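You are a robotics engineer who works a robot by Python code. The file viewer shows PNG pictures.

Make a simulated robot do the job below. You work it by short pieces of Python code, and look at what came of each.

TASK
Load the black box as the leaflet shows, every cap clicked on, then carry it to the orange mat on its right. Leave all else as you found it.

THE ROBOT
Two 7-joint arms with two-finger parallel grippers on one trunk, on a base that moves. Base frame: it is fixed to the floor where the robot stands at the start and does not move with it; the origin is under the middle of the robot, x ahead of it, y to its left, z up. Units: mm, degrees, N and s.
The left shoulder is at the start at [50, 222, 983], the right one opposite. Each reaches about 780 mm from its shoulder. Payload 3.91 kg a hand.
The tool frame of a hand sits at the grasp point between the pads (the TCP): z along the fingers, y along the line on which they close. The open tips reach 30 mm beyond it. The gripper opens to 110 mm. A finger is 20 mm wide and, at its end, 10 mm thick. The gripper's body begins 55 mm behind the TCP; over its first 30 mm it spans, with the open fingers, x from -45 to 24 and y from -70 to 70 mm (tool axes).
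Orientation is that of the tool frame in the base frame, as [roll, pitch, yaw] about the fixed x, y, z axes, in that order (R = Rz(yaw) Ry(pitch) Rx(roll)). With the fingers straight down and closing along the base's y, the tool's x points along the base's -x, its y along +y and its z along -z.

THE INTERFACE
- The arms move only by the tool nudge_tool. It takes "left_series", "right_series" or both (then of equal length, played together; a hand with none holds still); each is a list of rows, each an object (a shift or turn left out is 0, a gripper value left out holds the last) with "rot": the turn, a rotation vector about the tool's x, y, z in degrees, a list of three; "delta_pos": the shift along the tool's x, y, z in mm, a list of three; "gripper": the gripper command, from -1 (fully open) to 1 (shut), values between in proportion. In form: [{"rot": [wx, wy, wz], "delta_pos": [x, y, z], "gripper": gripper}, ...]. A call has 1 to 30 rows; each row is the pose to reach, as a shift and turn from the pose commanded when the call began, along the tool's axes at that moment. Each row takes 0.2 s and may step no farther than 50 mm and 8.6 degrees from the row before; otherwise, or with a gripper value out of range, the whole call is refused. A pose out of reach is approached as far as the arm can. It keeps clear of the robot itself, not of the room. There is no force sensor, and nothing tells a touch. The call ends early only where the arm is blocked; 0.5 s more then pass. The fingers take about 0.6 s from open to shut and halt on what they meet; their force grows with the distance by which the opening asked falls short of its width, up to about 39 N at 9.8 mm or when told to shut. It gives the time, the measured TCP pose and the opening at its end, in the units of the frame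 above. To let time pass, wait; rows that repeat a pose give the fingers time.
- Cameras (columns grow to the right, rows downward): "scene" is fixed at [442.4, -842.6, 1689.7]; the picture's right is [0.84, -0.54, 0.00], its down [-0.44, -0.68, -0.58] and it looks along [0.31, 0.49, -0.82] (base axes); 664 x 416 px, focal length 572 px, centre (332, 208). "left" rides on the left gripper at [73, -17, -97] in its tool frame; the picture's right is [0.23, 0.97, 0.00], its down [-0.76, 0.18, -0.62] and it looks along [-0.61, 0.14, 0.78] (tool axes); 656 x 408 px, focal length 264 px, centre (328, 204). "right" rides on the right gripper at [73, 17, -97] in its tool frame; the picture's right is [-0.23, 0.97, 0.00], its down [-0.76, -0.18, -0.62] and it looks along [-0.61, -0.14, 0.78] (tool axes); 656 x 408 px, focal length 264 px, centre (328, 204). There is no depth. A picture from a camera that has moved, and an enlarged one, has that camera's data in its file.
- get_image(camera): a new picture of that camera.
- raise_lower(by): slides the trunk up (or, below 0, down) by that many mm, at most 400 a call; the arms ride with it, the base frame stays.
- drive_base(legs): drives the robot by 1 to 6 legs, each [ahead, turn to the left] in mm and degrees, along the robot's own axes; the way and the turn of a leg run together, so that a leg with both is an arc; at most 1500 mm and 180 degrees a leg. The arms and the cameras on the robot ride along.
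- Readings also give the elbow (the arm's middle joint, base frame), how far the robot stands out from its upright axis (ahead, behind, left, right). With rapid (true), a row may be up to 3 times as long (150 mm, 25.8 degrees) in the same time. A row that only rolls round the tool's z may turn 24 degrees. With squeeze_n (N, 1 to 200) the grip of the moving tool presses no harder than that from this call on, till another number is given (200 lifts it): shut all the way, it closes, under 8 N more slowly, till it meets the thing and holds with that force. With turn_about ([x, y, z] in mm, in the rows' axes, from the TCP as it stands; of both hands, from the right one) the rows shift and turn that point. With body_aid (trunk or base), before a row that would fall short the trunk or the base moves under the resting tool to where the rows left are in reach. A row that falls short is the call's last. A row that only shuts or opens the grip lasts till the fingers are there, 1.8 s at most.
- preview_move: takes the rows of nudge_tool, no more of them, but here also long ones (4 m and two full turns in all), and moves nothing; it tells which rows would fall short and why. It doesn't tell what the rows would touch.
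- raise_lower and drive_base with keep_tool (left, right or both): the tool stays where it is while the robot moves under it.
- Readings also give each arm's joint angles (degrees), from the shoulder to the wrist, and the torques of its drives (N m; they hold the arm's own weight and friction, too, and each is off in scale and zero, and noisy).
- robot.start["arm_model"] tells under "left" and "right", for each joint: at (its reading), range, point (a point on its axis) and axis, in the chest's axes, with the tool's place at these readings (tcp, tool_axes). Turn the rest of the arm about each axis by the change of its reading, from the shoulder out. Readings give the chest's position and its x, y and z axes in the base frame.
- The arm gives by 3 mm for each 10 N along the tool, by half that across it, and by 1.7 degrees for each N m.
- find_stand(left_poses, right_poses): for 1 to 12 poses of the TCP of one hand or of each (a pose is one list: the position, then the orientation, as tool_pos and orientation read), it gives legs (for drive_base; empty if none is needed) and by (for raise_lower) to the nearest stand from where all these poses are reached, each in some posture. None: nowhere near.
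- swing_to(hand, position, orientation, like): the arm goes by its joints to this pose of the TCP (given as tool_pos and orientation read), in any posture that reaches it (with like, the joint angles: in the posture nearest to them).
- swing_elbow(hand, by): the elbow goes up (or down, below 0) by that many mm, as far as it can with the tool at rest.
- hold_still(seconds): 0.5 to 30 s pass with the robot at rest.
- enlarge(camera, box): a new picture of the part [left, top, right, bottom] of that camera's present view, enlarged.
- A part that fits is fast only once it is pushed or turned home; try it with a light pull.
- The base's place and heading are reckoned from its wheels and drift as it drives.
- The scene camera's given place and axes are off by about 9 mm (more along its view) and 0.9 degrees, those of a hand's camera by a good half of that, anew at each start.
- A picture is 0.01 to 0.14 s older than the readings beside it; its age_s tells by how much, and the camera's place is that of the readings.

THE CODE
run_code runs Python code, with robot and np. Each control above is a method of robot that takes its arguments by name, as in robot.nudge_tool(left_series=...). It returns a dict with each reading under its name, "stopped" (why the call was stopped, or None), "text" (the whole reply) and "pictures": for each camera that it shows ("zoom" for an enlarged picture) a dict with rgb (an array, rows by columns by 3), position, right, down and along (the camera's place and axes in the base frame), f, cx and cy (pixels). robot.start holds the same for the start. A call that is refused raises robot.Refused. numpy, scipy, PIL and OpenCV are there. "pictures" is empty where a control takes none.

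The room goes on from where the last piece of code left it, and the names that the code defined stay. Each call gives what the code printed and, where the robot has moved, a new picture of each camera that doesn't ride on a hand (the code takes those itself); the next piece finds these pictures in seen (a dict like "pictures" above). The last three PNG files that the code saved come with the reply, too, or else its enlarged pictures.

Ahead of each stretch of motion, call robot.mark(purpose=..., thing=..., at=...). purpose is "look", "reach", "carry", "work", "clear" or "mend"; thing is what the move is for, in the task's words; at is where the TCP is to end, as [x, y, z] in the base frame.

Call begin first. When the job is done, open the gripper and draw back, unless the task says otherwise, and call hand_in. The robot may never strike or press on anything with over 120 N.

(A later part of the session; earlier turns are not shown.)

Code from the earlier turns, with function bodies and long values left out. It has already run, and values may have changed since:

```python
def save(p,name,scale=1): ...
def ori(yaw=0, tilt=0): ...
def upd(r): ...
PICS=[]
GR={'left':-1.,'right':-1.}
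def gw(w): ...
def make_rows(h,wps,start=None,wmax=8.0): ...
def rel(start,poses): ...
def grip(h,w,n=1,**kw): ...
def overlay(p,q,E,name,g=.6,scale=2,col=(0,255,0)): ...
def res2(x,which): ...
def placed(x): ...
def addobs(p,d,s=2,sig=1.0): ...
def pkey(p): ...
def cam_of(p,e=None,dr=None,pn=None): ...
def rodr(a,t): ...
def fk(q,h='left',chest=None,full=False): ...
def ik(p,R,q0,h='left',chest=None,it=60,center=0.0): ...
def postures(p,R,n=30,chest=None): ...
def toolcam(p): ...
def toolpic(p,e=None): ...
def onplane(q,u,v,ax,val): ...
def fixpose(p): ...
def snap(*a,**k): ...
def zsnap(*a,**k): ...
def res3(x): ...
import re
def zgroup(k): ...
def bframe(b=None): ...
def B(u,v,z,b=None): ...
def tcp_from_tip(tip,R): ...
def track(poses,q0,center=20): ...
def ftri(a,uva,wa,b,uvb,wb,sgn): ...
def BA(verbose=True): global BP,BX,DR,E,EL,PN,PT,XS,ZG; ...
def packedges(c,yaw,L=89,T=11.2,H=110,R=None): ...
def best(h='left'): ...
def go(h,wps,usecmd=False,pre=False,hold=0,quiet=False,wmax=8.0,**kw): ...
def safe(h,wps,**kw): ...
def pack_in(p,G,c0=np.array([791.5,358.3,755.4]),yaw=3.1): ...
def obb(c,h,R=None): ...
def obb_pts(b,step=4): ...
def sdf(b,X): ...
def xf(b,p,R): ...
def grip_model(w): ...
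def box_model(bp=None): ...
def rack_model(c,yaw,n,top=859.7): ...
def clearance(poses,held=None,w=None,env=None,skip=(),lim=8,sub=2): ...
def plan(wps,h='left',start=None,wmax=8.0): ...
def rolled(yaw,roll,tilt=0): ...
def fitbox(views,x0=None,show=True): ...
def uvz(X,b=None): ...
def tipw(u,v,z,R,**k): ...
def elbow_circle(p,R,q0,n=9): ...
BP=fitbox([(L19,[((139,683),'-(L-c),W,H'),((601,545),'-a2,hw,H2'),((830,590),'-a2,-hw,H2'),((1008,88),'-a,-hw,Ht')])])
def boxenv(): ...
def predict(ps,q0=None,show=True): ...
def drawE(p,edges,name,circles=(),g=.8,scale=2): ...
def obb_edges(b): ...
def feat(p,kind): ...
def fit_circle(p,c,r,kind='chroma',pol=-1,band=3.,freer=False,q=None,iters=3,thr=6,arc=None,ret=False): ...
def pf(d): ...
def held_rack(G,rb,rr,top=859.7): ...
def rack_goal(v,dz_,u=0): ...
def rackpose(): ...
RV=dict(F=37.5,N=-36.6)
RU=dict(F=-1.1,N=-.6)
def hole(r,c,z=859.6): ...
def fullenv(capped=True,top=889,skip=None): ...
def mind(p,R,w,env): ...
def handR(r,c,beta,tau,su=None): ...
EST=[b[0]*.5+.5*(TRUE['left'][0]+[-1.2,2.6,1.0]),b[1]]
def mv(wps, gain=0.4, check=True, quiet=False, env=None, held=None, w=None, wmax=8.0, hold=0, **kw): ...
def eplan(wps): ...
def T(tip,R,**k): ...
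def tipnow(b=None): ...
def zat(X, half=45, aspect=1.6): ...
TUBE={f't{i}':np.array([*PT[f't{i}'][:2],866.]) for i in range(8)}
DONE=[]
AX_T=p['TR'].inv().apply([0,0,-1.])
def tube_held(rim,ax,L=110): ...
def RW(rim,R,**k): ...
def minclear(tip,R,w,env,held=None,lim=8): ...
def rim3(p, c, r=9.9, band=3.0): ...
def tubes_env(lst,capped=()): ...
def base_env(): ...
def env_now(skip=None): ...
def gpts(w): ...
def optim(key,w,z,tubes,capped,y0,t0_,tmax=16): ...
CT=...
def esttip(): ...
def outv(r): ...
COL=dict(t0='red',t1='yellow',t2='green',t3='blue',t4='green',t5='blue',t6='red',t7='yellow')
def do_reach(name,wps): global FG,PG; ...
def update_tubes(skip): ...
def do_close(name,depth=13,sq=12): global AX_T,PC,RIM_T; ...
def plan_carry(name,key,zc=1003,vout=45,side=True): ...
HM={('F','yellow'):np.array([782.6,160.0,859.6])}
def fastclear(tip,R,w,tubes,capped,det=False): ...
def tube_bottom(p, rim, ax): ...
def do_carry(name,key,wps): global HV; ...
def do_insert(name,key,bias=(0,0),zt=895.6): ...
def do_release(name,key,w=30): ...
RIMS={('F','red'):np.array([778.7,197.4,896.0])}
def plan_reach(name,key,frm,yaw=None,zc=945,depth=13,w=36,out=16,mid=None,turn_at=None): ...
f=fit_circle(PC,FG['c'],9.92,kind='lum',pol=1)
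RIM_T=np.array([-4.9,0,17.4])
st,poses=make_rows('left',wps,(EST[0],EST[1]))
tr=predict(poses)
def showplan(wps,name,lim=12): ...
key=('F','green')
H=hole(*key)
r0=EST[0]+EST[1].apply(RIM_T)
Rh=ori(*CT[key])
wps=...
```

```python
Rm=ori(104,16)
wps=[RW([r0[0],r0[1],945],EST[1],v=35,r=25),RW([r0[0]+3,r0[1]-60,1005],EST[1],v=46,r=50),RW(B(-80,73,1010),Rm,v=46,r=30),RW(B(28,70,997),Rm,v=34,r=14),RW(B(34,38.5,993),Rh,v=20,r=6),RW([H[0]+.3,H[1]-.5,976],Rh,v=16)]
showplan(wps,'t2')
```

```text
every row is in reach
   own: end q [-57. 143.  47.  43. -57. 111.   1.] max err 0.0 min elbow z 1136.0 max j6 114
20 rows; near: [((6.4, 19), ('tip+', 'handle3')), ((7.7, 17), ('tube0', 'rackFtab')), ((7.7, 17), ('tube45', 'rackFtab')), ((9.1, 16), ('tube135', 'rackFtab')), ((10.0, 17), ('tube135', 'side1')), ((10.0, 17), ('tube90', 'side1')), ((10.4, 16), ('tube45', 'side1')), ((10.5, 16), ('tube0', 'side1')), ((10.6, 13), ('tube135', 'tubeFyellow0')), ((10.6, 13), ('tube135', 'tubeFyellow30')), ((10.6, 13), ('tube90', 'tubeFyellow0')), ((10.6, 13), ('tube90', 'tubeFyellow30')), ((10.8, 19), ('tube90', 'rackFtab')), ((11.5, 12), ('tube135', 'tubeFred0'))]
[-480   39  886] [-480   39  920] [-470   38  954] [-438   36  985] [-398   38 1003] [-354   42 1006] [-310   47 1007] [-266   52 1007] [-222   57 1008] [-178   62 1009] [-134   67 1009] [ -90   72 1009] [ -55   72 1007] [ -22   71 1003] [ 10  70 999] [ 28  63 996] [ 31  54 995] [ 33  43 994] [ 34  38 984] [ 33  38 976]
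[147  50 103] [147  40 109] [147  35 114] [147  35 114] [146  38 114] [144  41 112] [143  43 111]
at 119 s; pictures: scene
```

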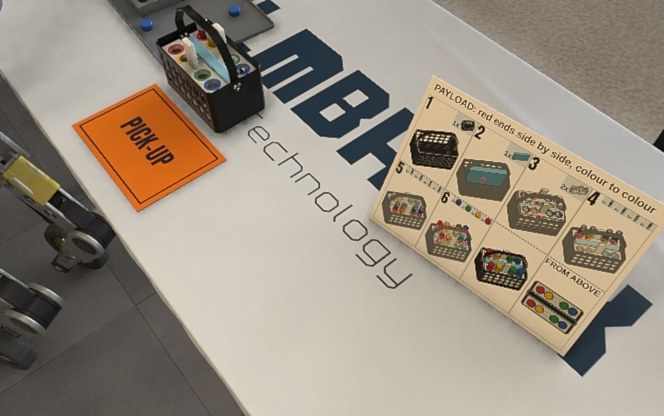

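```python
robot.mark(purpose='carry',thing='green tube',at=list(wps[-1]['p']+[0,0,-80]))
b=mv(wps,gain=.3); rim=b[0]+b[1].apply(RIM_T)
p=zat(rim-[0,0,105],36); fr=fit_circle(p,H,18,band=4); print(fr,H)
bt,n=tube_bottom(p,rim,p['TR'].apply(AX_T)); print('rim',rim.round(1),'bottom',bt.round(1),n)
drawE(p,[],'Lh.png',circles=[(fr['c'] if fr else H,18),(rim,9.9),(bt,12)],scale=2)
pw=snap('left','Lw.png')
_=zsnap('scene',[150,0,270,75],'Sg.png',scale=2)
```

```text
t 123.7 at [796.3  84.5 989.9] err [-0.5 -0.3 -1.5] [ 0.  -0.  -0.1] w 23.0 q [-58 143  50  44 -59 112   2] elbow z 1133.6
{'c': array([791.66181528,  92.06411783, 859.6       ]), 'r': 18, 'n': 66, 'rms': 0.05211440331531296} [790.78325855  92.89377005 859.6       ]
rim [790.6  92.1 974.5] bottom [791.6  91.8 876.5] 48
at 124 s; pictures: scene, Lh.png, Lw.png, Sg.png
```

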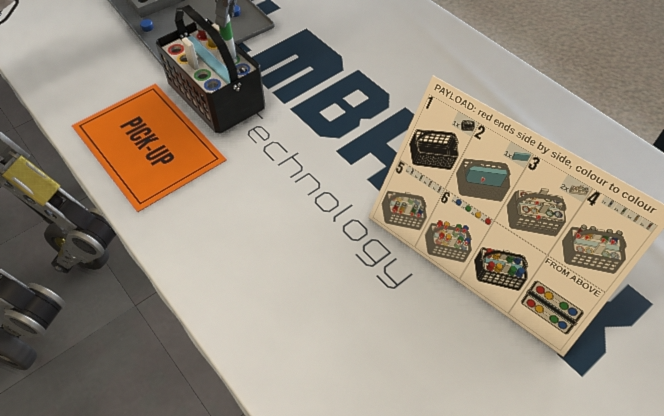

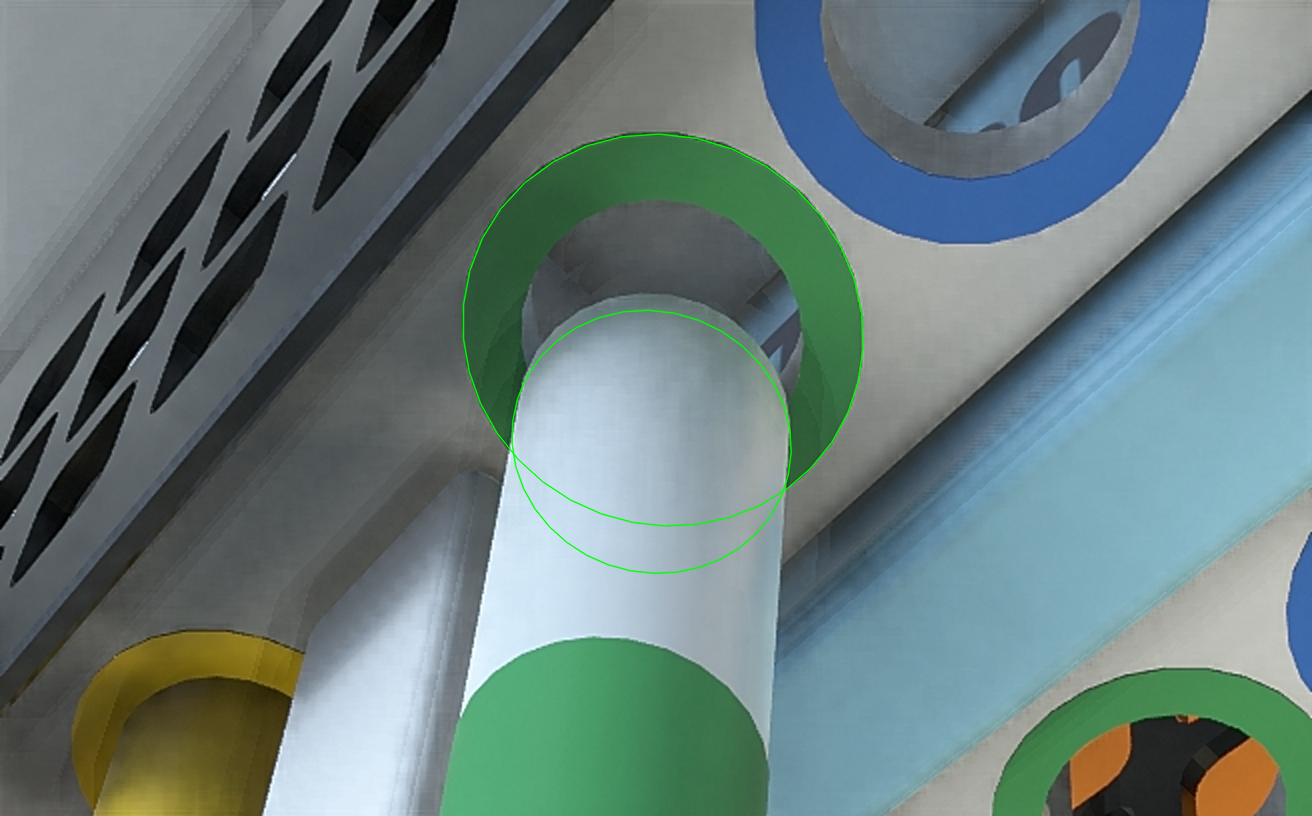

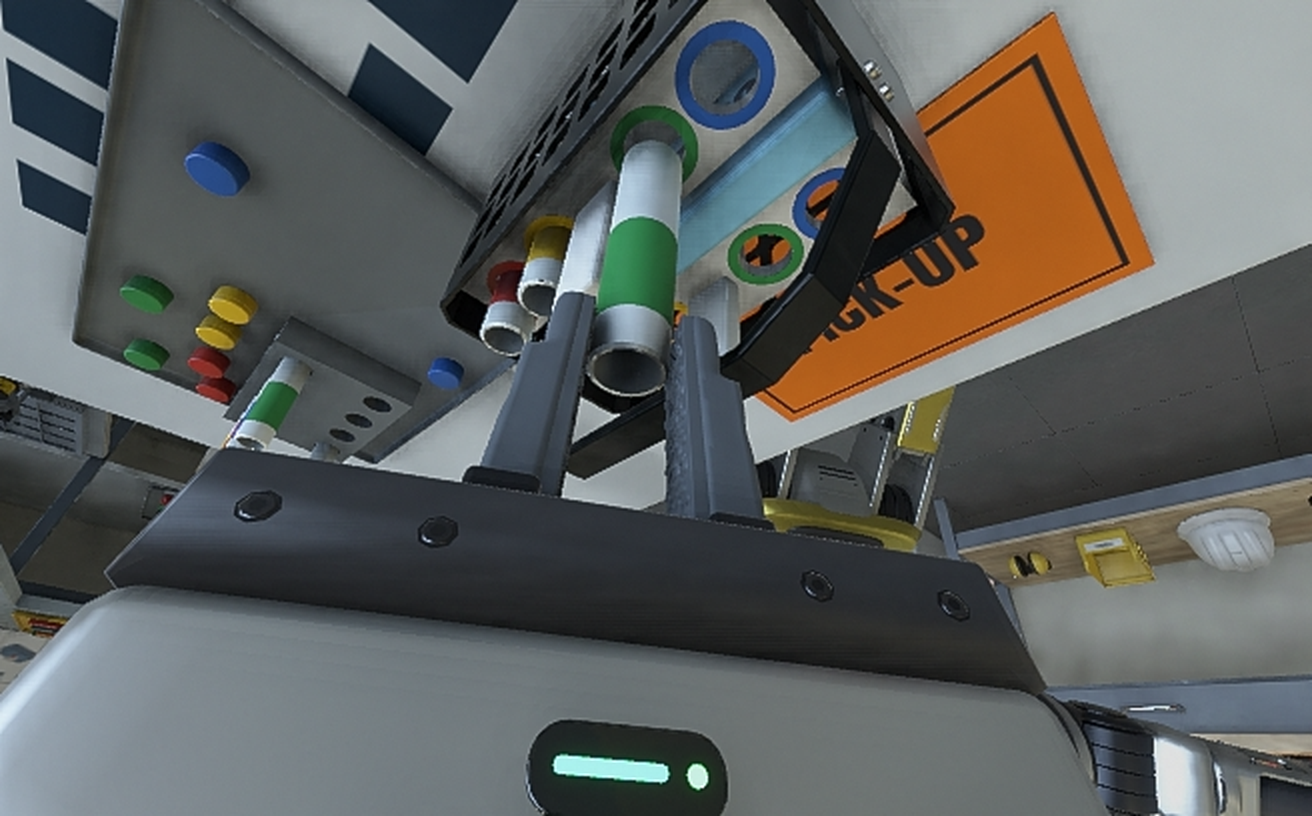

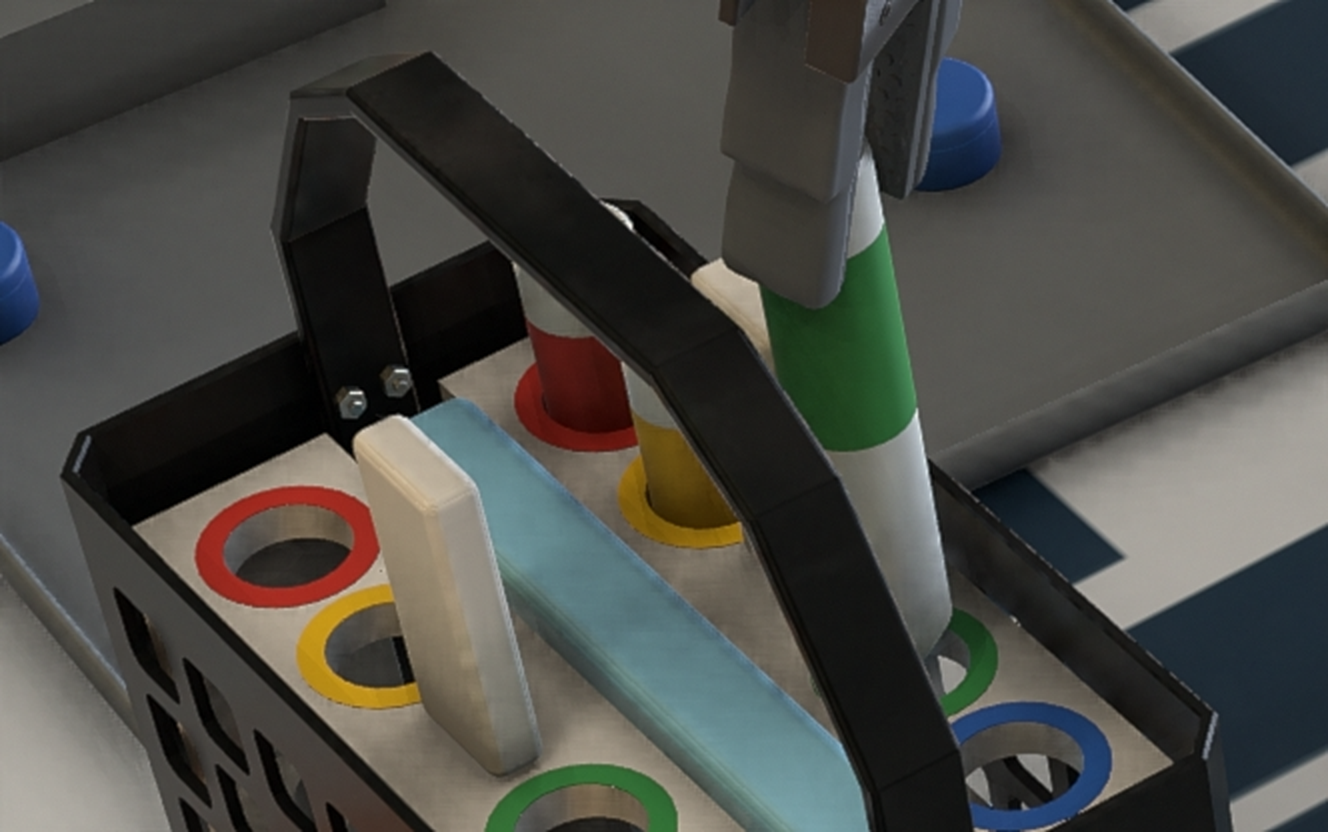

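```python
CAPV=[pw]
fb=fit_circle(pw,hole('F','blue'),18); print(fb,hole('F','blue')); HM[('F','blue')]=fb['c']
HV=dict(ring=fr['c'],rim=rim,bot=bt)
def do_insert(name,key,bias=(0,0),zt=895.6,k=.7):
    rE=EST[0]+EST[1].apply(RIM_T); Rh=EST[1]
    d=HV['ring'][:2]-(HV['bot'][:2]*.6+HV['rim'][:2]*.4); xy=rE[:2]+d; xy2=rE[:2]+d*k+np.array(bias)
    wps=[RW([*xy,rE[2]-7],Rh,v=10,r=0),RW([*xy2,910],Rh,v=24,r=0),RW([*xy2,zt],Rh,v=16)]
    robot.mark(purpose='carry',thing=COL[name]+' tube',at=list(wps[-1]['p']))
    b=mv(wps,gain=.2); rim=b[0]+b[1].apply(RIM_T)
    p=zat(rim-[0,0,12],40); f=fit_circle(p,rim,9.92,kind='lum',pol=1); fr=fit_circle(p,HV['ring'],18)
    print('corr',d.round(1),'rim',rim.round(1),'seen',f and (f['c'].round(1),f['n']),'ring',fr and (fr['c'].round(1),fr['n']))
    save(p,'Li.png',1); return rim
X=do_insert('t2',('F','green'),bias=(0,0.6),zt=896)
_=zsnap('scene',[150,0,270,75],'Sg.png',scale=1)
```

```text
{'c': array([796.093473  ,  54.59122777, 859.6       ]), 'r': 18, 'n': 89, 'rms': 0.18674394302106745} [794.95316237  55.12325374 859.6       ]
t 125.1 at [797.4  85.2 913.1] err [ 0.4 -0.2  1.7] [-0. -0. -0.] w 23.0 q [-61 139  45  53 -56 100   4] elbow z 1111.8
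corr [0.5 0.1] rim [791.7  92.8 897.7] seen (array([791.5,  93. , 897.7]), 56) ring (array([791.4,  92.4, 859.6]), 65)
at 125 s; pictures: scene, Li.png, Sg.png
```

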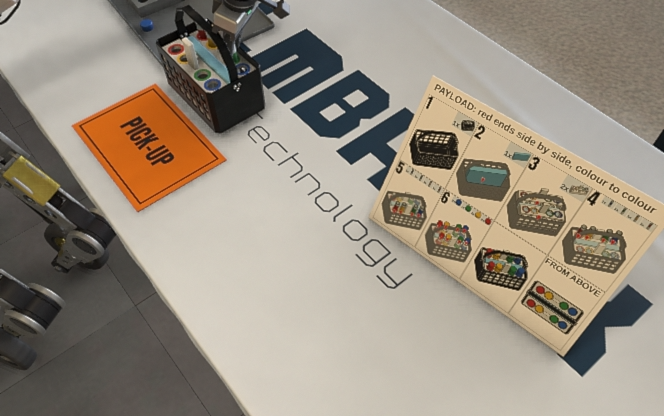

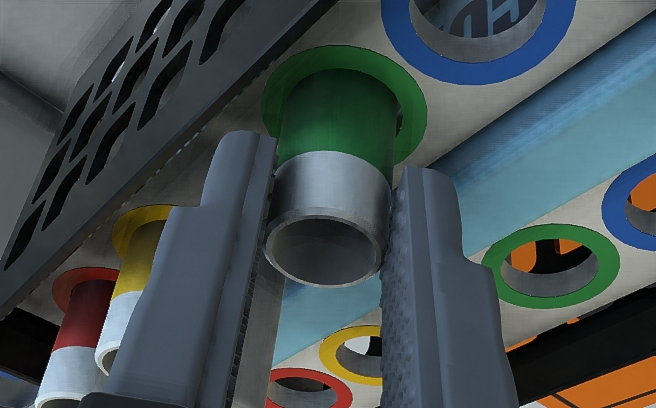

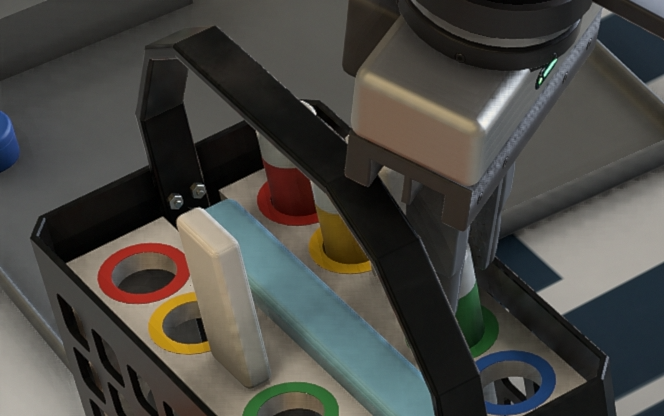

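```python
def do_release(name,key,w=30):
    robot.mark(purpose='clear',thing=COL[name]+' tube',at=list(EST[0]))
    grip('left',w,1,squeeze_n=200)
    b=best(); rim=b[0]+b[1].apply(RIM_T); p=zat(rim-[0,0,12],40); f=fit_circle(p,np.r_[rim[:2],896.5],9.92,kind='lum',pol=1); fr=fit_circle(p,HV['ring'],18)
    print('released: rim',f and (f['c'].round(1),f['n']),'ring',fr and (fr['c'].round(1),fr['n'])); save(p,'Li.png',1)
    if key not in DONE: DONE.append(key)
    TUBE.pop(name,None); RIMS[key]=f['c'] if f else rim
do_release('t2',('F','green'))
TUBE['t3']=TUBE['t3']+[.3,.5,0]
wps=plan_reach('t3',('F','blue'),('F','green'),zc=945,out=12,turn_at=B(-60,56,955))
st,poses=make_rows('left',wps,(EST[0],EST[1])); print(robot.preview_move(left_series=rel(st,poses))['text'][:200])
```

```text
grip left w 30.1 pos [797.1, 85.4, 913.5] None
released: rim (array([791.4,  93.7, 896.5]), 76) ring (array([791.3,  92.6, 859.6]), 67)
   own: end q [  79.  132.  -81.   69.  -76.  101. -133.] max err 0.0 min elbow z 1049.0 max j6 115
18 rows; near: [((2.8, 0), ('tip+', 'tubeFgreen30')), ((2.8, 0), ('tip+', 'tubeFgreen60')), ((4.1, 0), ('tip-', 'tubeFgreen30')), ((4.1, 0), ('tip-', 'tubeFgreen60')), ((4.4, 0), ('tip-', 'tubeFgreen0')), ((4.5, 0), ('tip+', 'tubeFgreen0')), ((5.1, 0), ('tip+', 'tubeFgreen90')), ((6.0, 0), ('tip-', 'rackFtab')), ((6.2, 0), ('fin+', 'handle4'))]
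[792.  92. 898.] [800.  93. 932.] [802. 130. 949.] [799. 175. 953.] [795. 219. 952.] [789. 262. 949.] [783. 306. 945.] [777. 350. 942.] [771. 393. 938.] [765. 436. 935.] [759. 480. 932.] [752. 523. 928.] [746. 567. 925.] [739. 610. 922.] [734. 642. 909.] [734. 649. 882.] [734. 649. 863.] [734. 649. 853.]
every row is in reach
at 126 s; pictures: scene, Li.png
```

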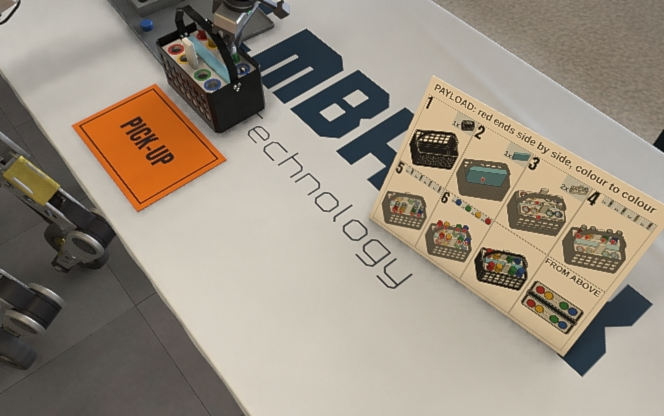

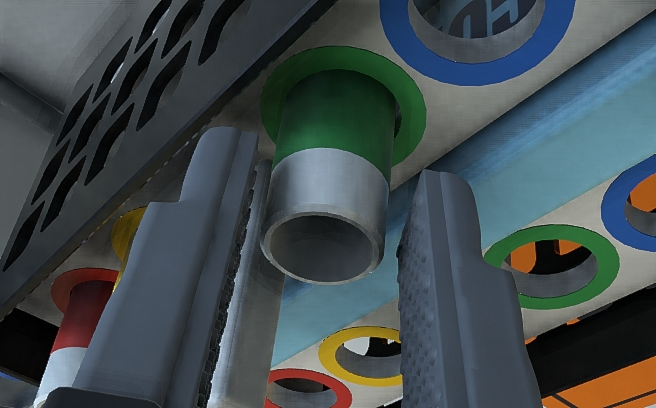

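```python
wps[1]['p'][2]+=8; wps[1]['r']=10; wps[1]['v']=30
ps=eplan(wps); print(*[(q[0]+q[1].apply([0,0,30])).round(0) for q in ps[:6]]); _=clearance(ps,env=env_now(),lim=7,skip=[('tip','t3')],sub=3)
do_reach('t3',wps)
_=zsnap('scene',[150,0,270,75],'Sg.png',scale=1)
```

```text
[792.  92. 897.] [797.  93. 924.] [803.  97. 952.] [801. 141. 954.] [798. 186. 954.] [794. 229. 952.]
19 rows; near: [((2.7, 0), ('tip+', 'tubeFgreen30')), ((2.7, 0), ('tip+', 'tubeFgreen60')), ((4.0, 0), ('tip-', 'tubeFgreen30')), ((4.0, 0), ('tip-', 'tubeFgreen60')), ((4.3, 0), ('tip+', 'tubeFgreen0')), ((4.4, 0), ('tip-', 'tubeFgreen0')), ((5.1, 0), ('tip+', 'tubeFgreen90')), ((6.0, 0), ('tip-', 'rackFtab')), ((6.3, 0), ('fin+', 'handle4'))]
t 130.3 at [736.7 653.2 881.5] err [-0.9 -0.7 -1. ] [ 0.1 -0.2 -0.2] w 35.6 q [  74  133  -83   70  -70   97 -134] elbow z 1064.7
tip [733.3 648.8 852. ] rim {'c': array([733.07994354, 650.3720582 , 866.        ]), 'r': 9.92, 'n': 80, 'rms': 0.06961560313308948} in tool [ 1.49  1.15 16.05] r free 9.878387346052211
at 130 s; pictures: scene, Lg.png, Sg.png
```

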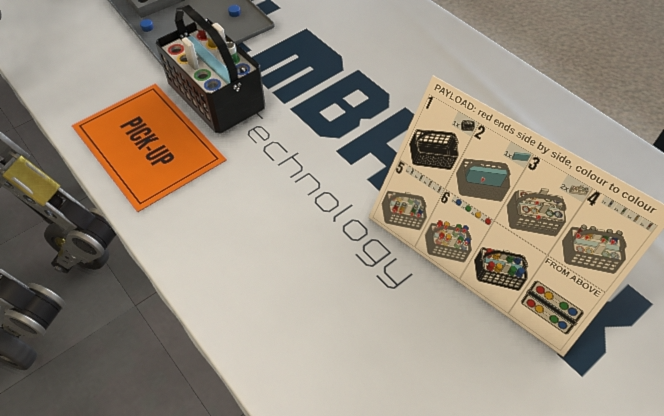

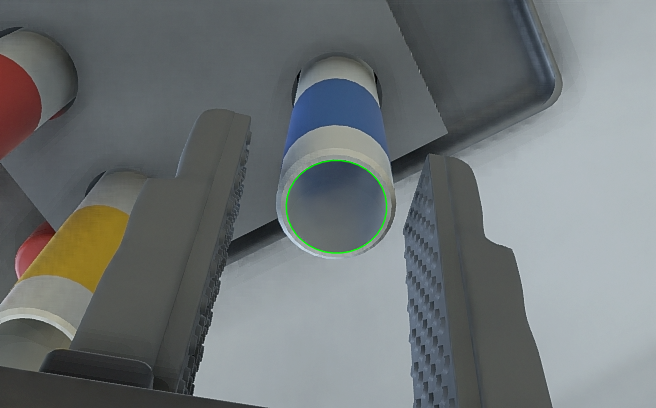

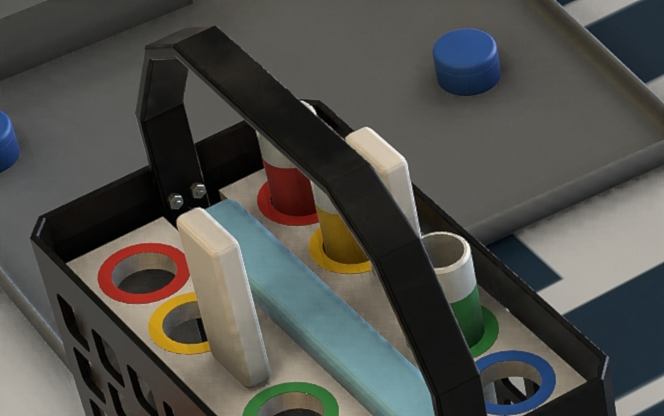

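```python
def do_close(name,depth=13,sq=12):
    global RIM_T,AX_T,PC
    Rm=PG['TR']; rt=Rm.inv().apply(FG['c']-PG['Tp']); tipz=(PG['Tp']+Rm.apply([0,0,30]))[2]
    d=Rm.apply([0,rt[1]+.15,0]); 
    if abs(866-depth-tipz)>1.2: d=d+[0,0,866-depth-tipz]
    if np.linalg.norm(d)>.9:
        dl=list(map(float,EST[1].inv().apply(d))); rows=[dict(delta_pos=dl,gripper=gw(31)),dict(delta_pos=dl,gripper=1)]; EST[0]=EST[0]+d
    else: rows=[dict(gripper=1)]; d=d*0
    r=upd(robot.nudge_tool(left_series=rows,squeeze_n=sq)); GR['left']=1
    PC=zat(FG['c'],35); f=fit_circle(PC,FG['c'],9.92,kind='lum',pol=1); X=f['c']; RIM_T=PC['TR'].inv().apply(X-PC['Tp']); AX_T=PC['TR'].inv().apply([0,0,-1.])
    print('t',r['time'],'w',r['left_width'],r['stopped'],'shift',d.round(1),'rim',X.round(1),'RIM_T',RIM_T.round(2),f['n'],'EST-meas',(EST[0]-PC['Tp']).round(1))
    save(PC,'Lg.png',1)
    assert 22<r['left_width']<24.5
update_tubes('t3')
do_close('t3',depth=12.3)
key=('F','blue'); H=HM[key]; r0=EST[0]+EST[1].apply(RIM_T); Rh=ori(*CT[key]); uh=uvz(H)
wps=[RW([r0[0],r0[1],945],EST[1],v=35,r=25),RW([r0[0]+3,r0[1]-60,1005],Rh,v=46,r=50),RW(B(-80,73,1008),Rh,v=46,r=30),RW(B(62,72,1000),Rh,v=42,r=18),RW(B(uh[0],uh[1]+.5,996),Rh,v=24,r=7),RW([H[0],H[1],976],Rh,v=16)]
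showplan(wps,'t3')
```

```text
t5 [813.7 559.6 866. ] -> [812.1 560.7 866. ] 90
t6 [810.9 606.6 866. ] -> [809.9 607.4 866. ] 90
t 131.5 w 23.3 None shift [-1.   0.8  1.7] rim [733.3 649.5 866. ] RIM_T [ 1.98 -0.16 18.56] 51 EST-meas [-0.1  0.6 -0. ]
every row is in reach
   own: end q [-42. 141.  26.  58. -35.  85. -75.] max err 0.0 min elbow z 1075.0 max j6 111
20 rows; near: [((9.2, 16), ('tube45', 'tubeFgreen0')), ((9.2, 16), ('tube45', 'tubeFgreen30')), ((9.2, 16), ('tube90', 'tubeFgreen0')), ((9.2, 16), ('tube90', 'tubeFgreen30')), ((10.1, 16), ('tube45', 'tubeFgreen150')), ((10.5, 16), ('tube90', 'tubeFgreen150')), ((10.9, 16), ('tube0', 'tubeFgreen0')), ((10.9, 16), ('tube0', 'tubeFgreen150')), ((11.2, 13), ('tube45', 'tubeFred0')), ((11.2, 13), ('tube45', 'tubeFred30')), ((11.2, 13), ('tube90', 'tubeFred0')), ((11.2, 13), ('tube90', 'tubeFred30')), ((11.6, 13), ('tube0', 'tubeFred0')), ((11.6, 13), ('tube0', 'tubeFred30'))]
[-527   41  886] [-527   41  919] [-517   41  954] [-486   39  984] [-447   40 1002] [-403   44 1006] [-360   48 1006] [-316   52 1006] [-272   56 1006] [-228   60 1007] [-185   64 1007] [-141   67 1008] [ -98   71 1008] [ -56   73 1007] [ -16   72 1004] [  24   72 1002] [  61   66 1000] [ 70  46 997] [ 72  39 984] [ 72  39 976]
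[126  67  94] [131  61  92] [137  53  92] [142  46  93] [142  53  90] [141  57  87] [141  58  85]
at 132 s; pictures: scene, Lg.png
```

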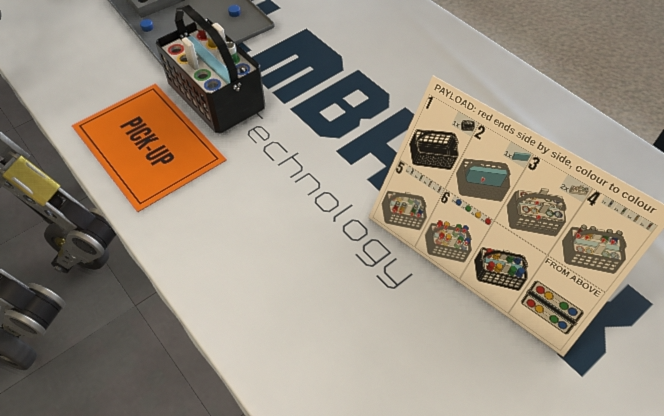

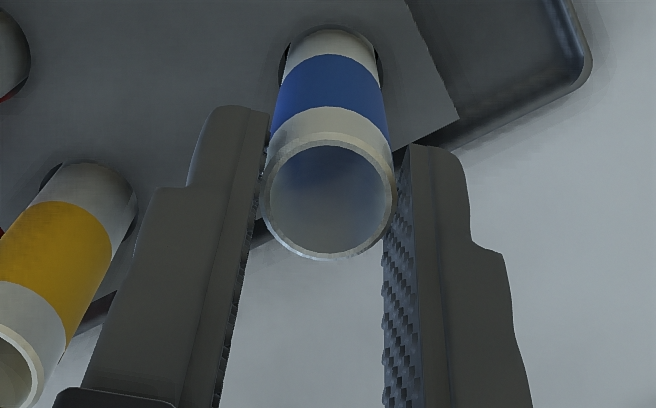

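```python
def do_carry(name,key,wps):
    global HV
    robot.mark(purpose='carry',thing=COL[name]+' tube',at=list(wps[-1]['p']+[0,0,-80]))
    b=mv(wps,gain=.3); rim=b[0]+b[1].apply(RIM_T); H=HM.get(key,hole(*key))
    p=zat(rim-[0,0,80],40); fr=fit_circle(p,H,18,band=4); bt,n=tube_bottom(p,rim,p['TR'].apply(AX_T))
    print('ring',fr and (fr['c'].round(1),fr['n']),'expected',H.round(1),'rim',rim.round(1),'bottom',bt.round(1),n,'EST rim',(EST[0]+EST[1].apply(RIM_T)).round(1))
    HV=dict(ring=fr['c'] if fr else H,rim=rim,bot=bt)
    drawE(p,[],'Lh.png',circles=[(HV['ring'],18),(rim,9.9),(bt,12)],scale=2)
    pw=snap('left'); CAPV.append(pw)
    for k in CT:
        if k not in DONE and k!=key:
            f=fit_circle(pw,HM.get(k,hole(*k)),18,band=4)
            if f and f['n']>55: print('   ',k,f['c'].round(1),f['n'],np.round(uvz(f['c']),1)); HM[k]=f['c']
do_carry('t3',('F','blue'),wps)
_=zsnap('scene',[150,0,270,75],'Sg.png',scale=1)
```

```text
t 135.9 at [802.   60.6 993.1] err [ 2.7  1.5 -0.7] [ 0.1 -0.1  0.4] w 23.3 q [-43 139  30  58 -38  86 -74] elbow z 1167.5
ring (array([796.6,  55.1, 859.6]), 64) expected [796.1  54.6 859.6] rim [798.9  56.1 975.3] bottom [798.3  55.9 877.3] 50 EST rim [796.9  55.  975.8]
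    ('N', 'green') [720.1  84.5 859.6] 66 [ 33.5 -33.7 859.6]
    ('N', 'blue') [724.4  46.7 859.6] 81 [ 71.5 -33.5 859.6]
at 136 s; pictures: scene, Lh.png, Sg.png
```

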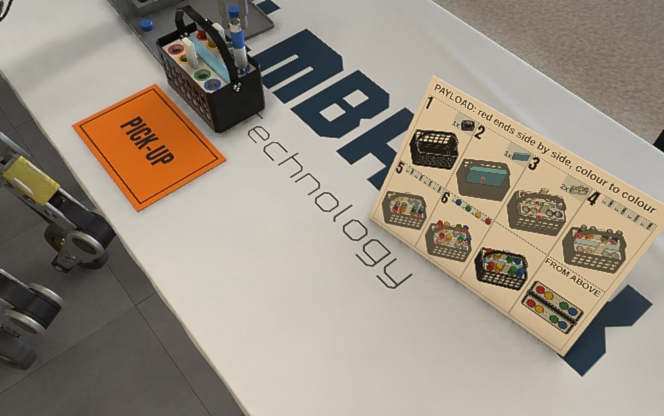

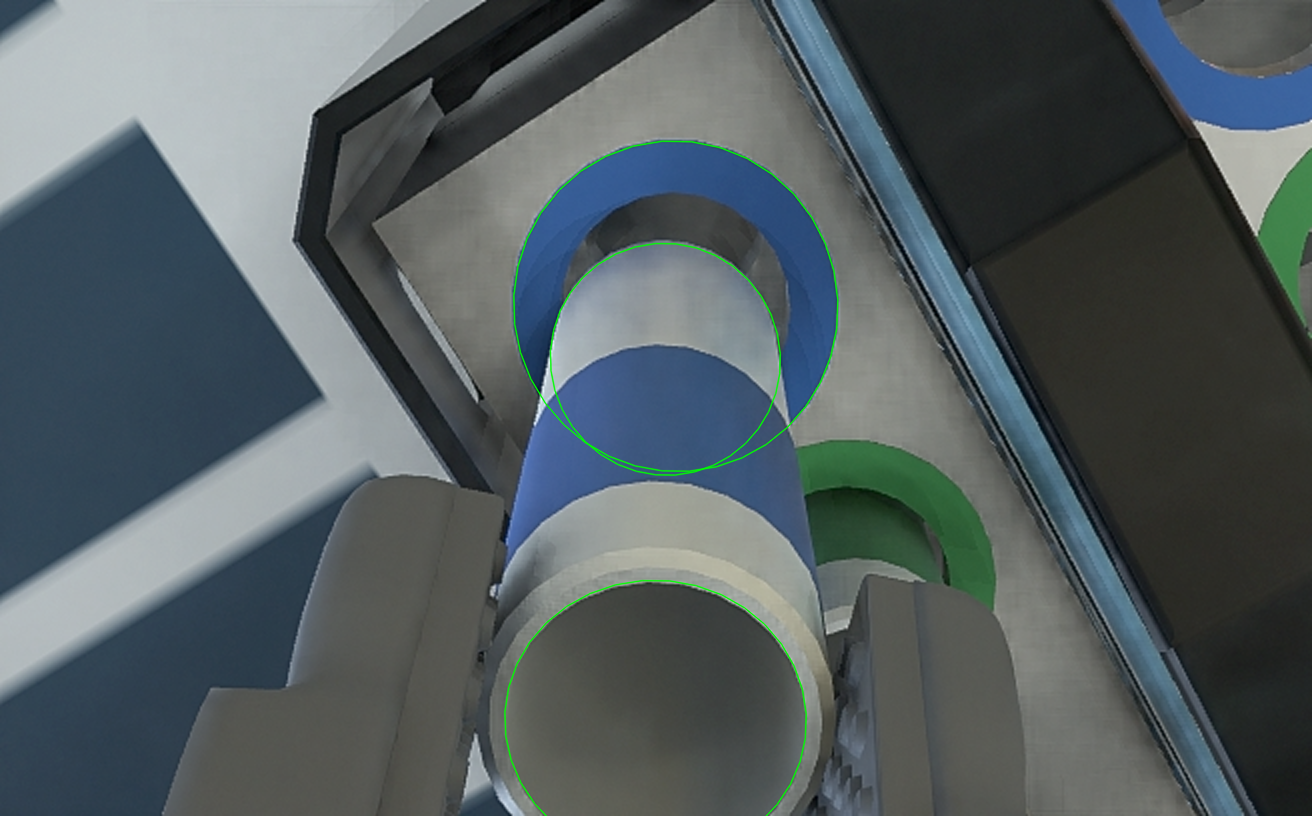

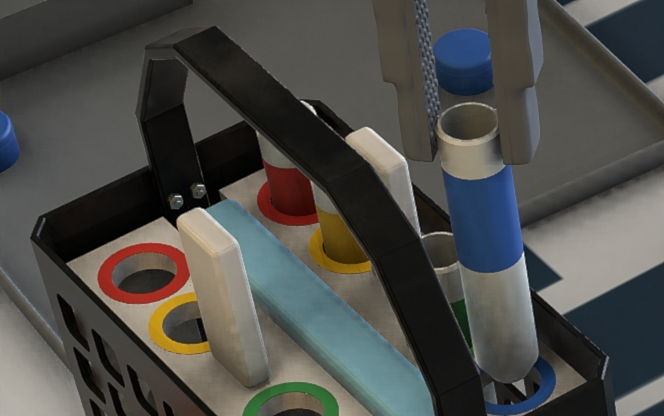

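```python
X=do_insert('t3',('F','blue'),bias=(0,0.5),zt=896,k=.5)
_=zsnap('scene',[150,0,270,75],'Sg.png',scale=1)
```

```text
t 137.4 at [799.5  60.1 915.1] err [0.3 0.5 1.2] [0.1 0.  0.3] w 23.3 q [-47 135  28  67 -41  75 -72] elbow z 1147.5
corr [-1.9 -0.9] rim [796.3  55.6 897.2] seen (array([796.5,  55.9, 897.2]), 70) ring (array([795.6,  54.5, 859.6]), 48)
at 137 s; pictures: scene, Li.png, Sg.png
```

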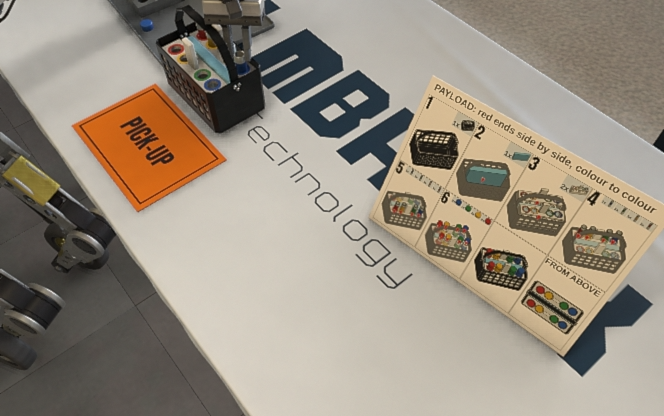

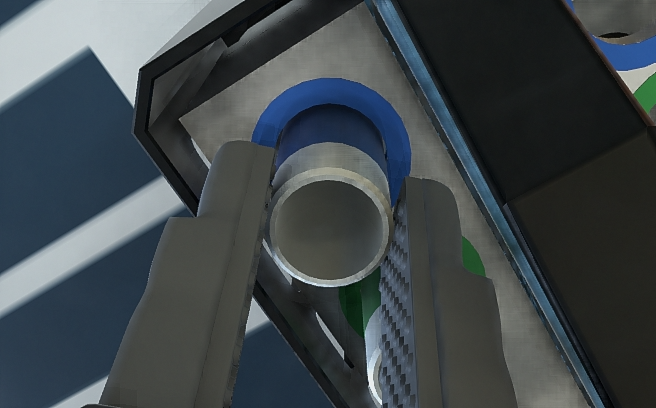

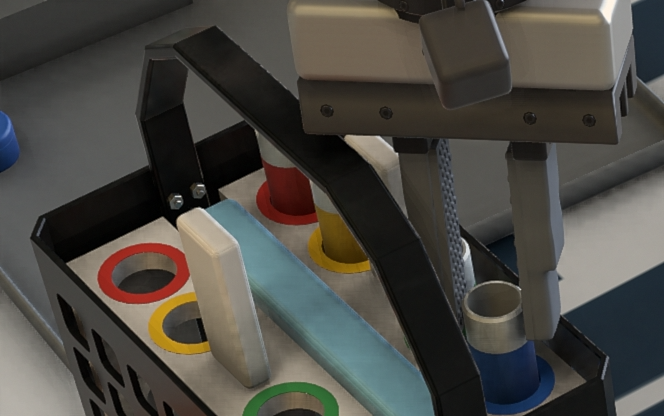

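```python
do_release('t3',('F','blue'),w=29.5)
print(BP)
```

```text
grip left w 29.1 pos [799.0, 61.2, 914.3] None
released: rim (array([795. ,  54.4, 896.5]), 88) ring (array([795.6,  54.5, 859.6]), 56)
[749.89946389 121.48004881 759.31261662   0.           0.         -83.7       ]
at 138 s; pictures: scene, Li.png
```

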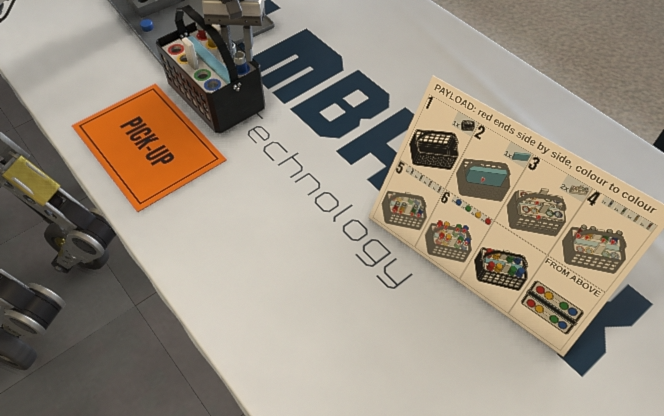

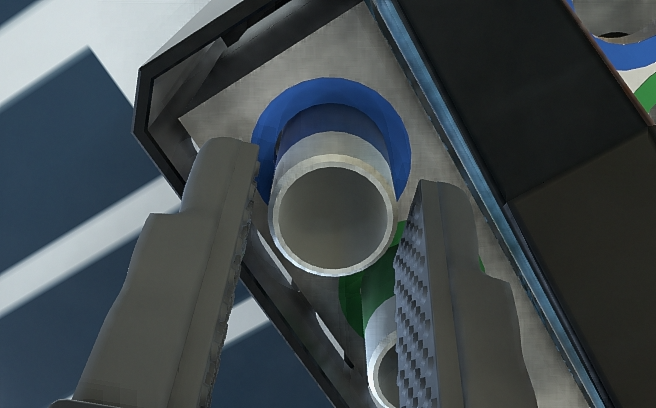

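```python
rings=[(hole(*k),18) for k in CT]
drawE(CAPV[-1],placed(BP),'La.png',circles=rings,g=.6)
pw=snap('left'); drawE(pw,placed(BP),'Lb.png',circles=rings,g=.6)
```

```text
at 138 s; pictures: La.png, Lb.png
```

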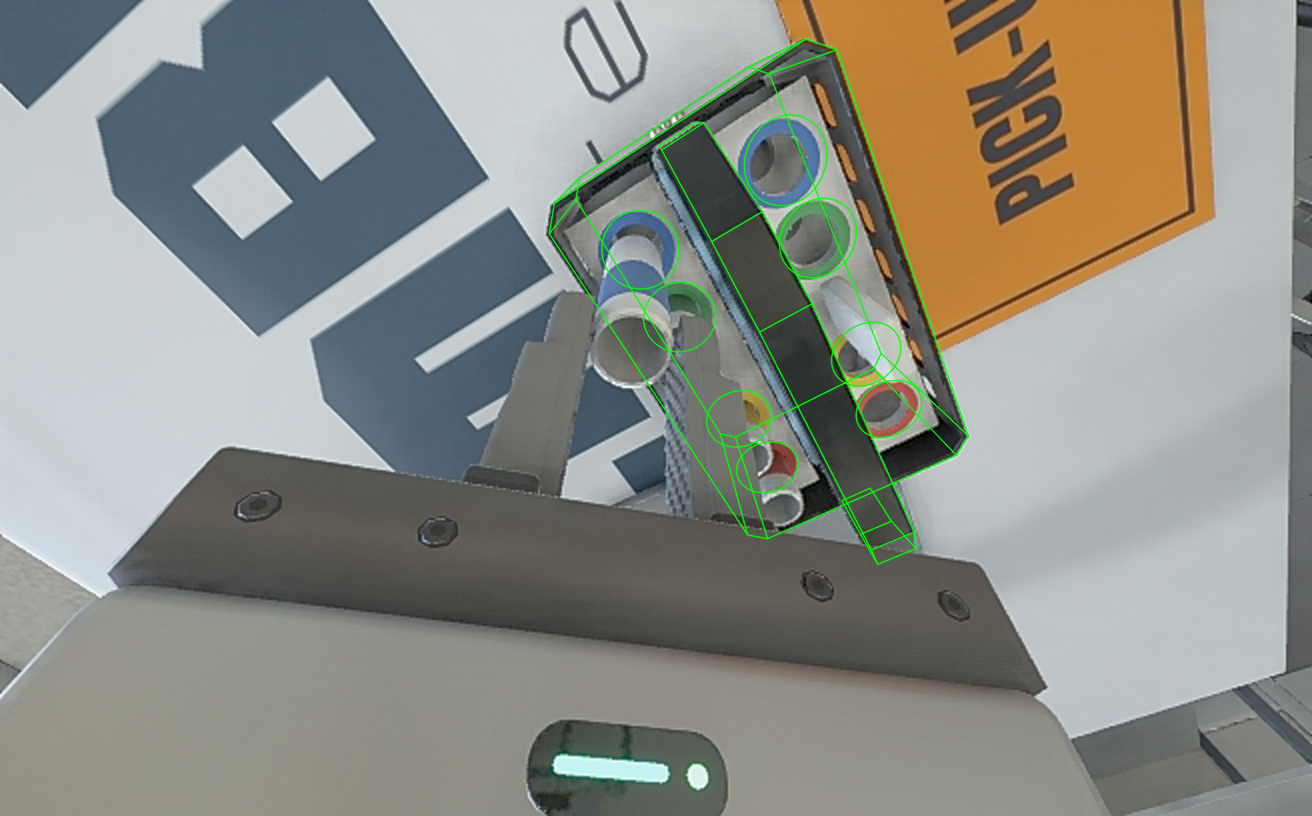

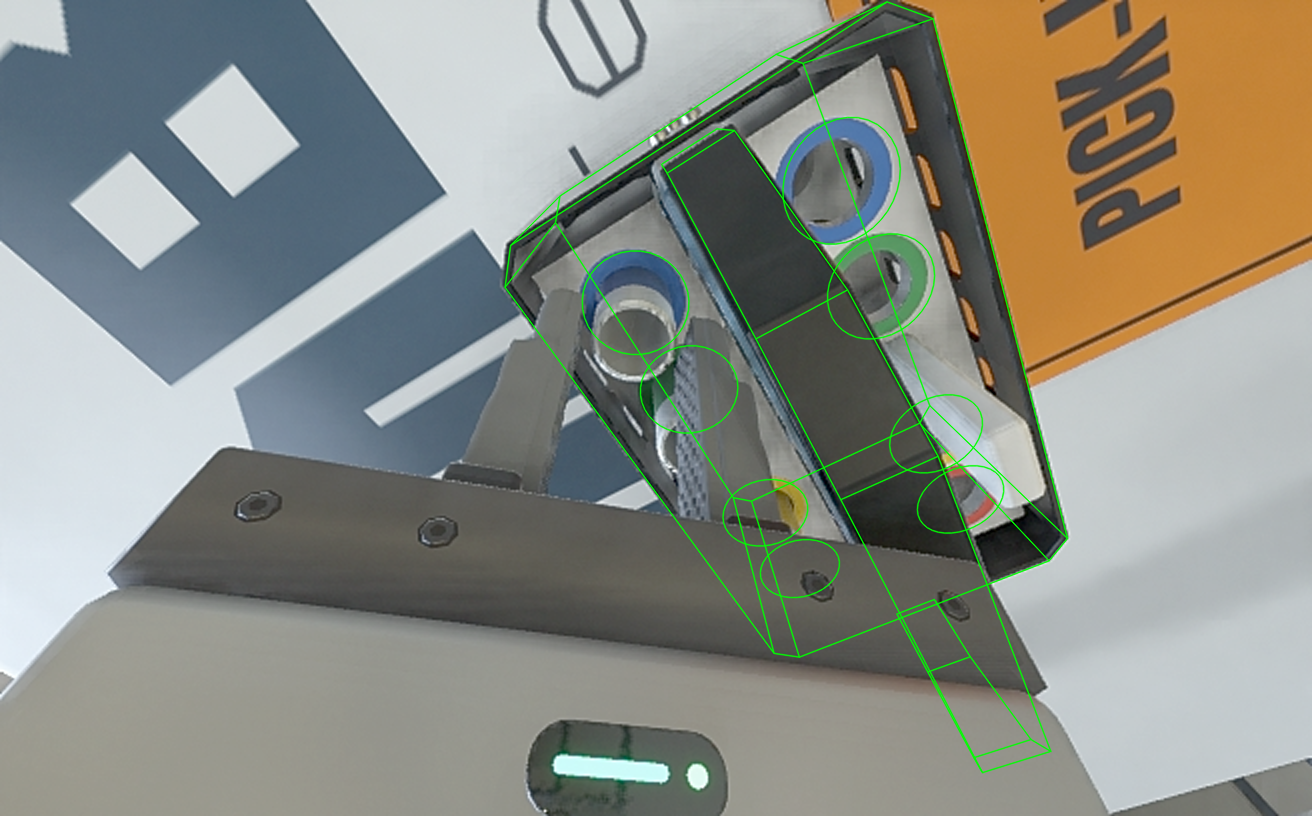

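```python
views=[pp for pp in PICS[-60:] if pp.get('Tp') is not None and np.linalg.norm(pp['Tp'][:2]-BP[:2])<130]
print(len(views))
for k in [('N','blue'),('N','green'),('N','yellow'),('N','red')]:
    A=[];bb=[]
    for pp in views:
        try: f=fit_circle(pp,HM.get(k,hole(*k)),18,band=4)
        except Exception as e: f=None
        if f and f['n']>=45 and f['rms']<.21:
            q=cam_of(pp); d=f['c']-q['position']; d/=np.linalg.norm(d); M=np.eye(3)-np.outer(d,d); A.append(M); bb.append(M@q['position'])
            print('   ',k,np.round(uvz(f['c']),1),f['n'],round(f['rms'],2),'cam',np.round(uvz(q['position'])))
    if len(A)>1: X=np.linalg.lstsq(np.concatenate(A),np.concatenate(bb),rcond=None)[0]; print(k,np.round(uvz(X),1))
```

```text
24
    ('N', 'blue') [ 70.8 -36.8 859.6] 56 0.06 cam [  80.  -27. 1035.]
    ('N', 'blue') [ 71.8 -35.1 859.6] 56 0.06 cam [  81.  -28. 1032.]
    ('N', 'blue') [ 71.5 -33.5 859.6] 81 0.21 cam [ 118.   12. 1111.]
    ('N', 'blue') [ 72.4 -34.3 859.6] 69 0.15 cam [ 118.   10. 1033.]
('N', 'blue') [ 70.6 -35.9 852.3]
    ('N', 'green') [ 32.9 -36.9 859.6] 90 0.07 cam [  80.  -27. 1035.]
    ('N', 'green') [ 33.8 -34.3 859.6] 78 0.12 cam [128. 107. 991.]
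    ('N', 'green') [ 33.6 -34.5 859.6] 70 0.13 cam [128. 107. 991.]
    ('N', 'green') [ 34.5 -34.5 859.6] 56 0.17 cam [ 118.   10. 1033.]
('N', 'green') [ 32.7 -36.2 857.7]
    ('N', 'yellow') [-35.6 -35.2 859.6] 63 0.16 cam [ -35.   14. 1115.]
    ('N', 'yellow') [-33.7 -34.8 859.6] 47 0.18 cam [128. 107. 991.]
    ('N', 'yellow') [-34.1 -35.1 859.6] 56 0.21 cam [128. 107. 991.]
('N', 'yellow') [-35.3 -35.8 858.6]
    ('N', 'red') [-73.6 -35.4 859.6] 65 0.18 cam [ -35.   14. 1115.]
at 138 s; pictures: none, as the robot has not moved
```

```python
RV['N']=-34.9; RU['N']=-.5; RV['F']=38.0
for k in list(HM):
    if k[0]=='N': HM.pop(k)
BE={k:v for k,v in base_env().items() if re.match('handle|side|end|rack.tab',k)}
def optim2(key,tubes,y0,t0_,w1=23,w2=29.5,zs=(935,925,884),zr=(900,884),capped=(),xos=(-2.5,0,2.5),tls=(10,16,20),dys=range(-12,13,3)):
    Hk=hole(*key); res=[]
    for dy in dys:
        yaw=y0+dy
        for tl in np.sign(t0_)*np.array(tls):
            Rk=ori(yaw,tl); xd=np.array([np.cos(np.radians(yaw)),np.sin(np.radians(yaw)),0])
            for xo in xos:
                c=min([fastclear(np.r_[Hk[:2],z]+xd*xo,Rk,w1,tubes,capped) for z in zs[:2]]+[fastclear(np.r_[Hk[:2],z]+xd*xo,Rk,w2,tubes,capped) for z in zr])
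                res.append((round(c-.02*abs(tl)-.1*abs(xo),2),round(c,1),yaw,int(tl),xo))
    res.sort(reverse=True); print(key,[t[1] for t in tubes],res[:3])
optim2(('N','green'),[],62,16); optim2(('N','blue'),[('N','green')],140,-11)
optim2(('N','blue'),[],130,-11); optim2(('N','green'),[('N','blue')],62,16)
optim2(('N','yellow'),[],130,-16); optim2(('N','red'),[('N','yellow')],146,-12)
optim2(('N','yellow'),[('N','red')],130,-16)
```

```text
('N', 'green') [] [(np.float64(4.74), np.float64(5.4), 59, 20, -2.5), (np.float64(4.26), np.float64(4.9), 62, 20, -2.5), (np.float64(4.03), np.float64(4.6), 59, 16, -2.5)]
('N', 'blue') ['green'] [(np.float64(2.39), np.float64(2.7), 137, -16, 0), (np.float64(2.33), np.float64(2.5), 140, -10, 0), (np.float64(2.3), np.float64(2.9), 140, -16, -2.5)]
('N', 'blue') [] [(np.float64(5.24), np.float64(5.9), 142, -20, 2.5), (np.float64(4.75), np.float64(5.3), 142, -16, 2.5), (np.float64(4.63), np.float64(5.0), 142, -20, 0)]
('N', 'green') ['blue'] [(np.float64(3.21), np.float64(3.6), 62, 20, 0), (np.float64(2.72), np.float64(3.4), 68, 20, -2.5), (np.float64(2.53), np.float64(3.1), 65, 16, -2.5)]
('N', 'yellow') [] [(np.float64(4.92), np.float64(5.6), 133, -20, 2.5), (np.float64(4.1), np.float64(4.7), 130, -20, 2.5), (np.float64(4.01), np.float64(4.7), 136, -20, 2.5)]
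('N', 'red') ['yellow'] [(np.float64(5.58), np.float64(6.2), 146, -20, 2.5), (np.float64(5.45), np.float64(6.0), 146, -16, 2.5), (np.float64(5.12), np.float64(5.8), 143, -20, 2.5)]
('N', 'yellow') ['red'] [(np.float64(3.07), np.float64(3.5), 130, -20, 0), (np.float64(2.68), np.float64(3.1), 133, -20, 0), (np.float64(2.56), np.float64(3.2), 124, -20, 2.5)]
at 138 s; pictures: none, as the robot has not moved
```

```python
CT.update({('N','green'):(60,18),('N','blue'):(138,-16),('N','yellow'):(133,-18),('N','red'):(146,-16)})
XO={('N','green'):-2,('N','blue'):-1,('N','yellow'):2,('N','red'):2}
def hd(yaw): return np.array([np.cos(np.radians(yaw)),np.sin(np.radians(yaw)),0])
def plan_reach(name,key,frm,yaw=None,zc=950,depth=13,w=36,out=14,turn_at=None):
    yaw=CT[key][0] if yaw is None else yaw
    Rg=ori(yaw,CT[key][1]); c=TUBE[name]+hd(yaw)*XO.get(key,0); t=esttip(); R0=EST[1]; o=outv(frm[0])
    wps=[T([t[0],t[1],904],R0,v=25,r=6),T(np.r_[t[:2],zc]+o*out,R0,v=32,r=12)]
    if turn_at is not None: wps+=[T(turn_at,R0,v=46,r=40)]
    wps+=[T([c[0],c[1]-10,920],Rg,w=w,v=46,r=30),T([c[0],c[1],888],Rg,v=32,r=15),T([c[0],c[1],866-depth],Rg,v=20)]
    st,ps=make_rows('left',wps,(EST[0],EST[1])); predict(ps); wz=clearance(ps,env=env_now(),lim=7,skip=[('tip',name),('tip','tube'+frm[0]+frm[1])],sub=3)
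    print(robot.preview_move(left_series=rel(st,ps))['text'][:200])
    print(*[(q[0]+q[1].apply([0,0,30])).round(0) for q in ps])
    return wps
TUBE['t4']=np.array([815.3,513.3,866]); TUBE['t5']=np.array([812.9,560.1,866]); TUBE['t6']=np.array([810.4,607,866])
wps=plan_reach('t4',('N','green'),('F','blue'),turn_at=B(-70,58,952))
```

```text
own: end q [ 50. 125. -66.  99. -88.  78. -85.] max err 0.0 min elbow z 1094.0 max j6 102
16 rows; near: [((6.2, 0), ('tip+', 'tubeFgreen60')), ((6.6, 0), ('tip+', 'tubeFgreen90')), ((6.7, 0), ('tip+', 'tubeFgreen30'))]
every row is in reach
[796.  55. 899.] [803.  56. 927.] [809.  71. 950.] [806. 114. 951.] [803. 157. 951.] [801. 201. 951.] [802. 246. 946.] [805. 291. 941.] [807. 337. 936.] [809. 382. 932.] [811. 427. 927.] [813. 472. 923.] [814. 505. 907.] [814. 511. 881.] [814. 512. 862.] [814. 512. 853.]
at 138 s; pictures: scene
```

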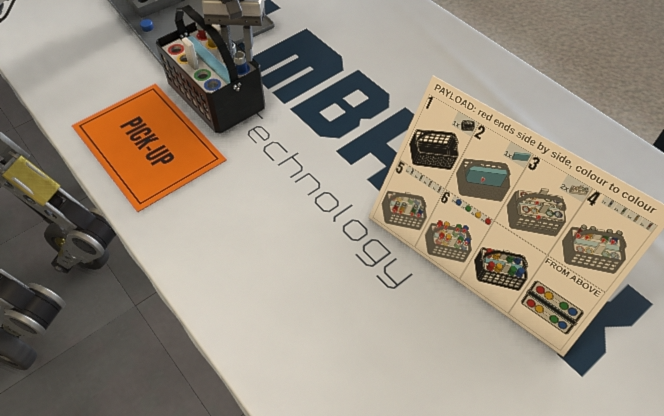

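```python
do_reach('t4',wps)
pw=snap('left','Lw.png',1); CAPV.append(pw)
_=zsnap('scene',[150,0,270,75],'Sg.png',scale=1)
```

```text
t 141.6 at [808.8 503.3 881.7] err [-0.9 -0.2  0.2] [ 0.   0.2 -0.4] w 36.3 q [ 45 127 -65 100 -85  75 -85] elbow z 1134.3
tip [813.4 511.3 853.2] rim {'c': array([815.58413259, 512.92047462, 866.        ]), 'r': 9.92, 'n': 79, 'rms': 0.07457579967694296} in tool [-6.32 -1.06 18.59] r free 9.87546193004906
at 142 s; pictures: scene, Lg.png, Lw.png, Sg.png
```

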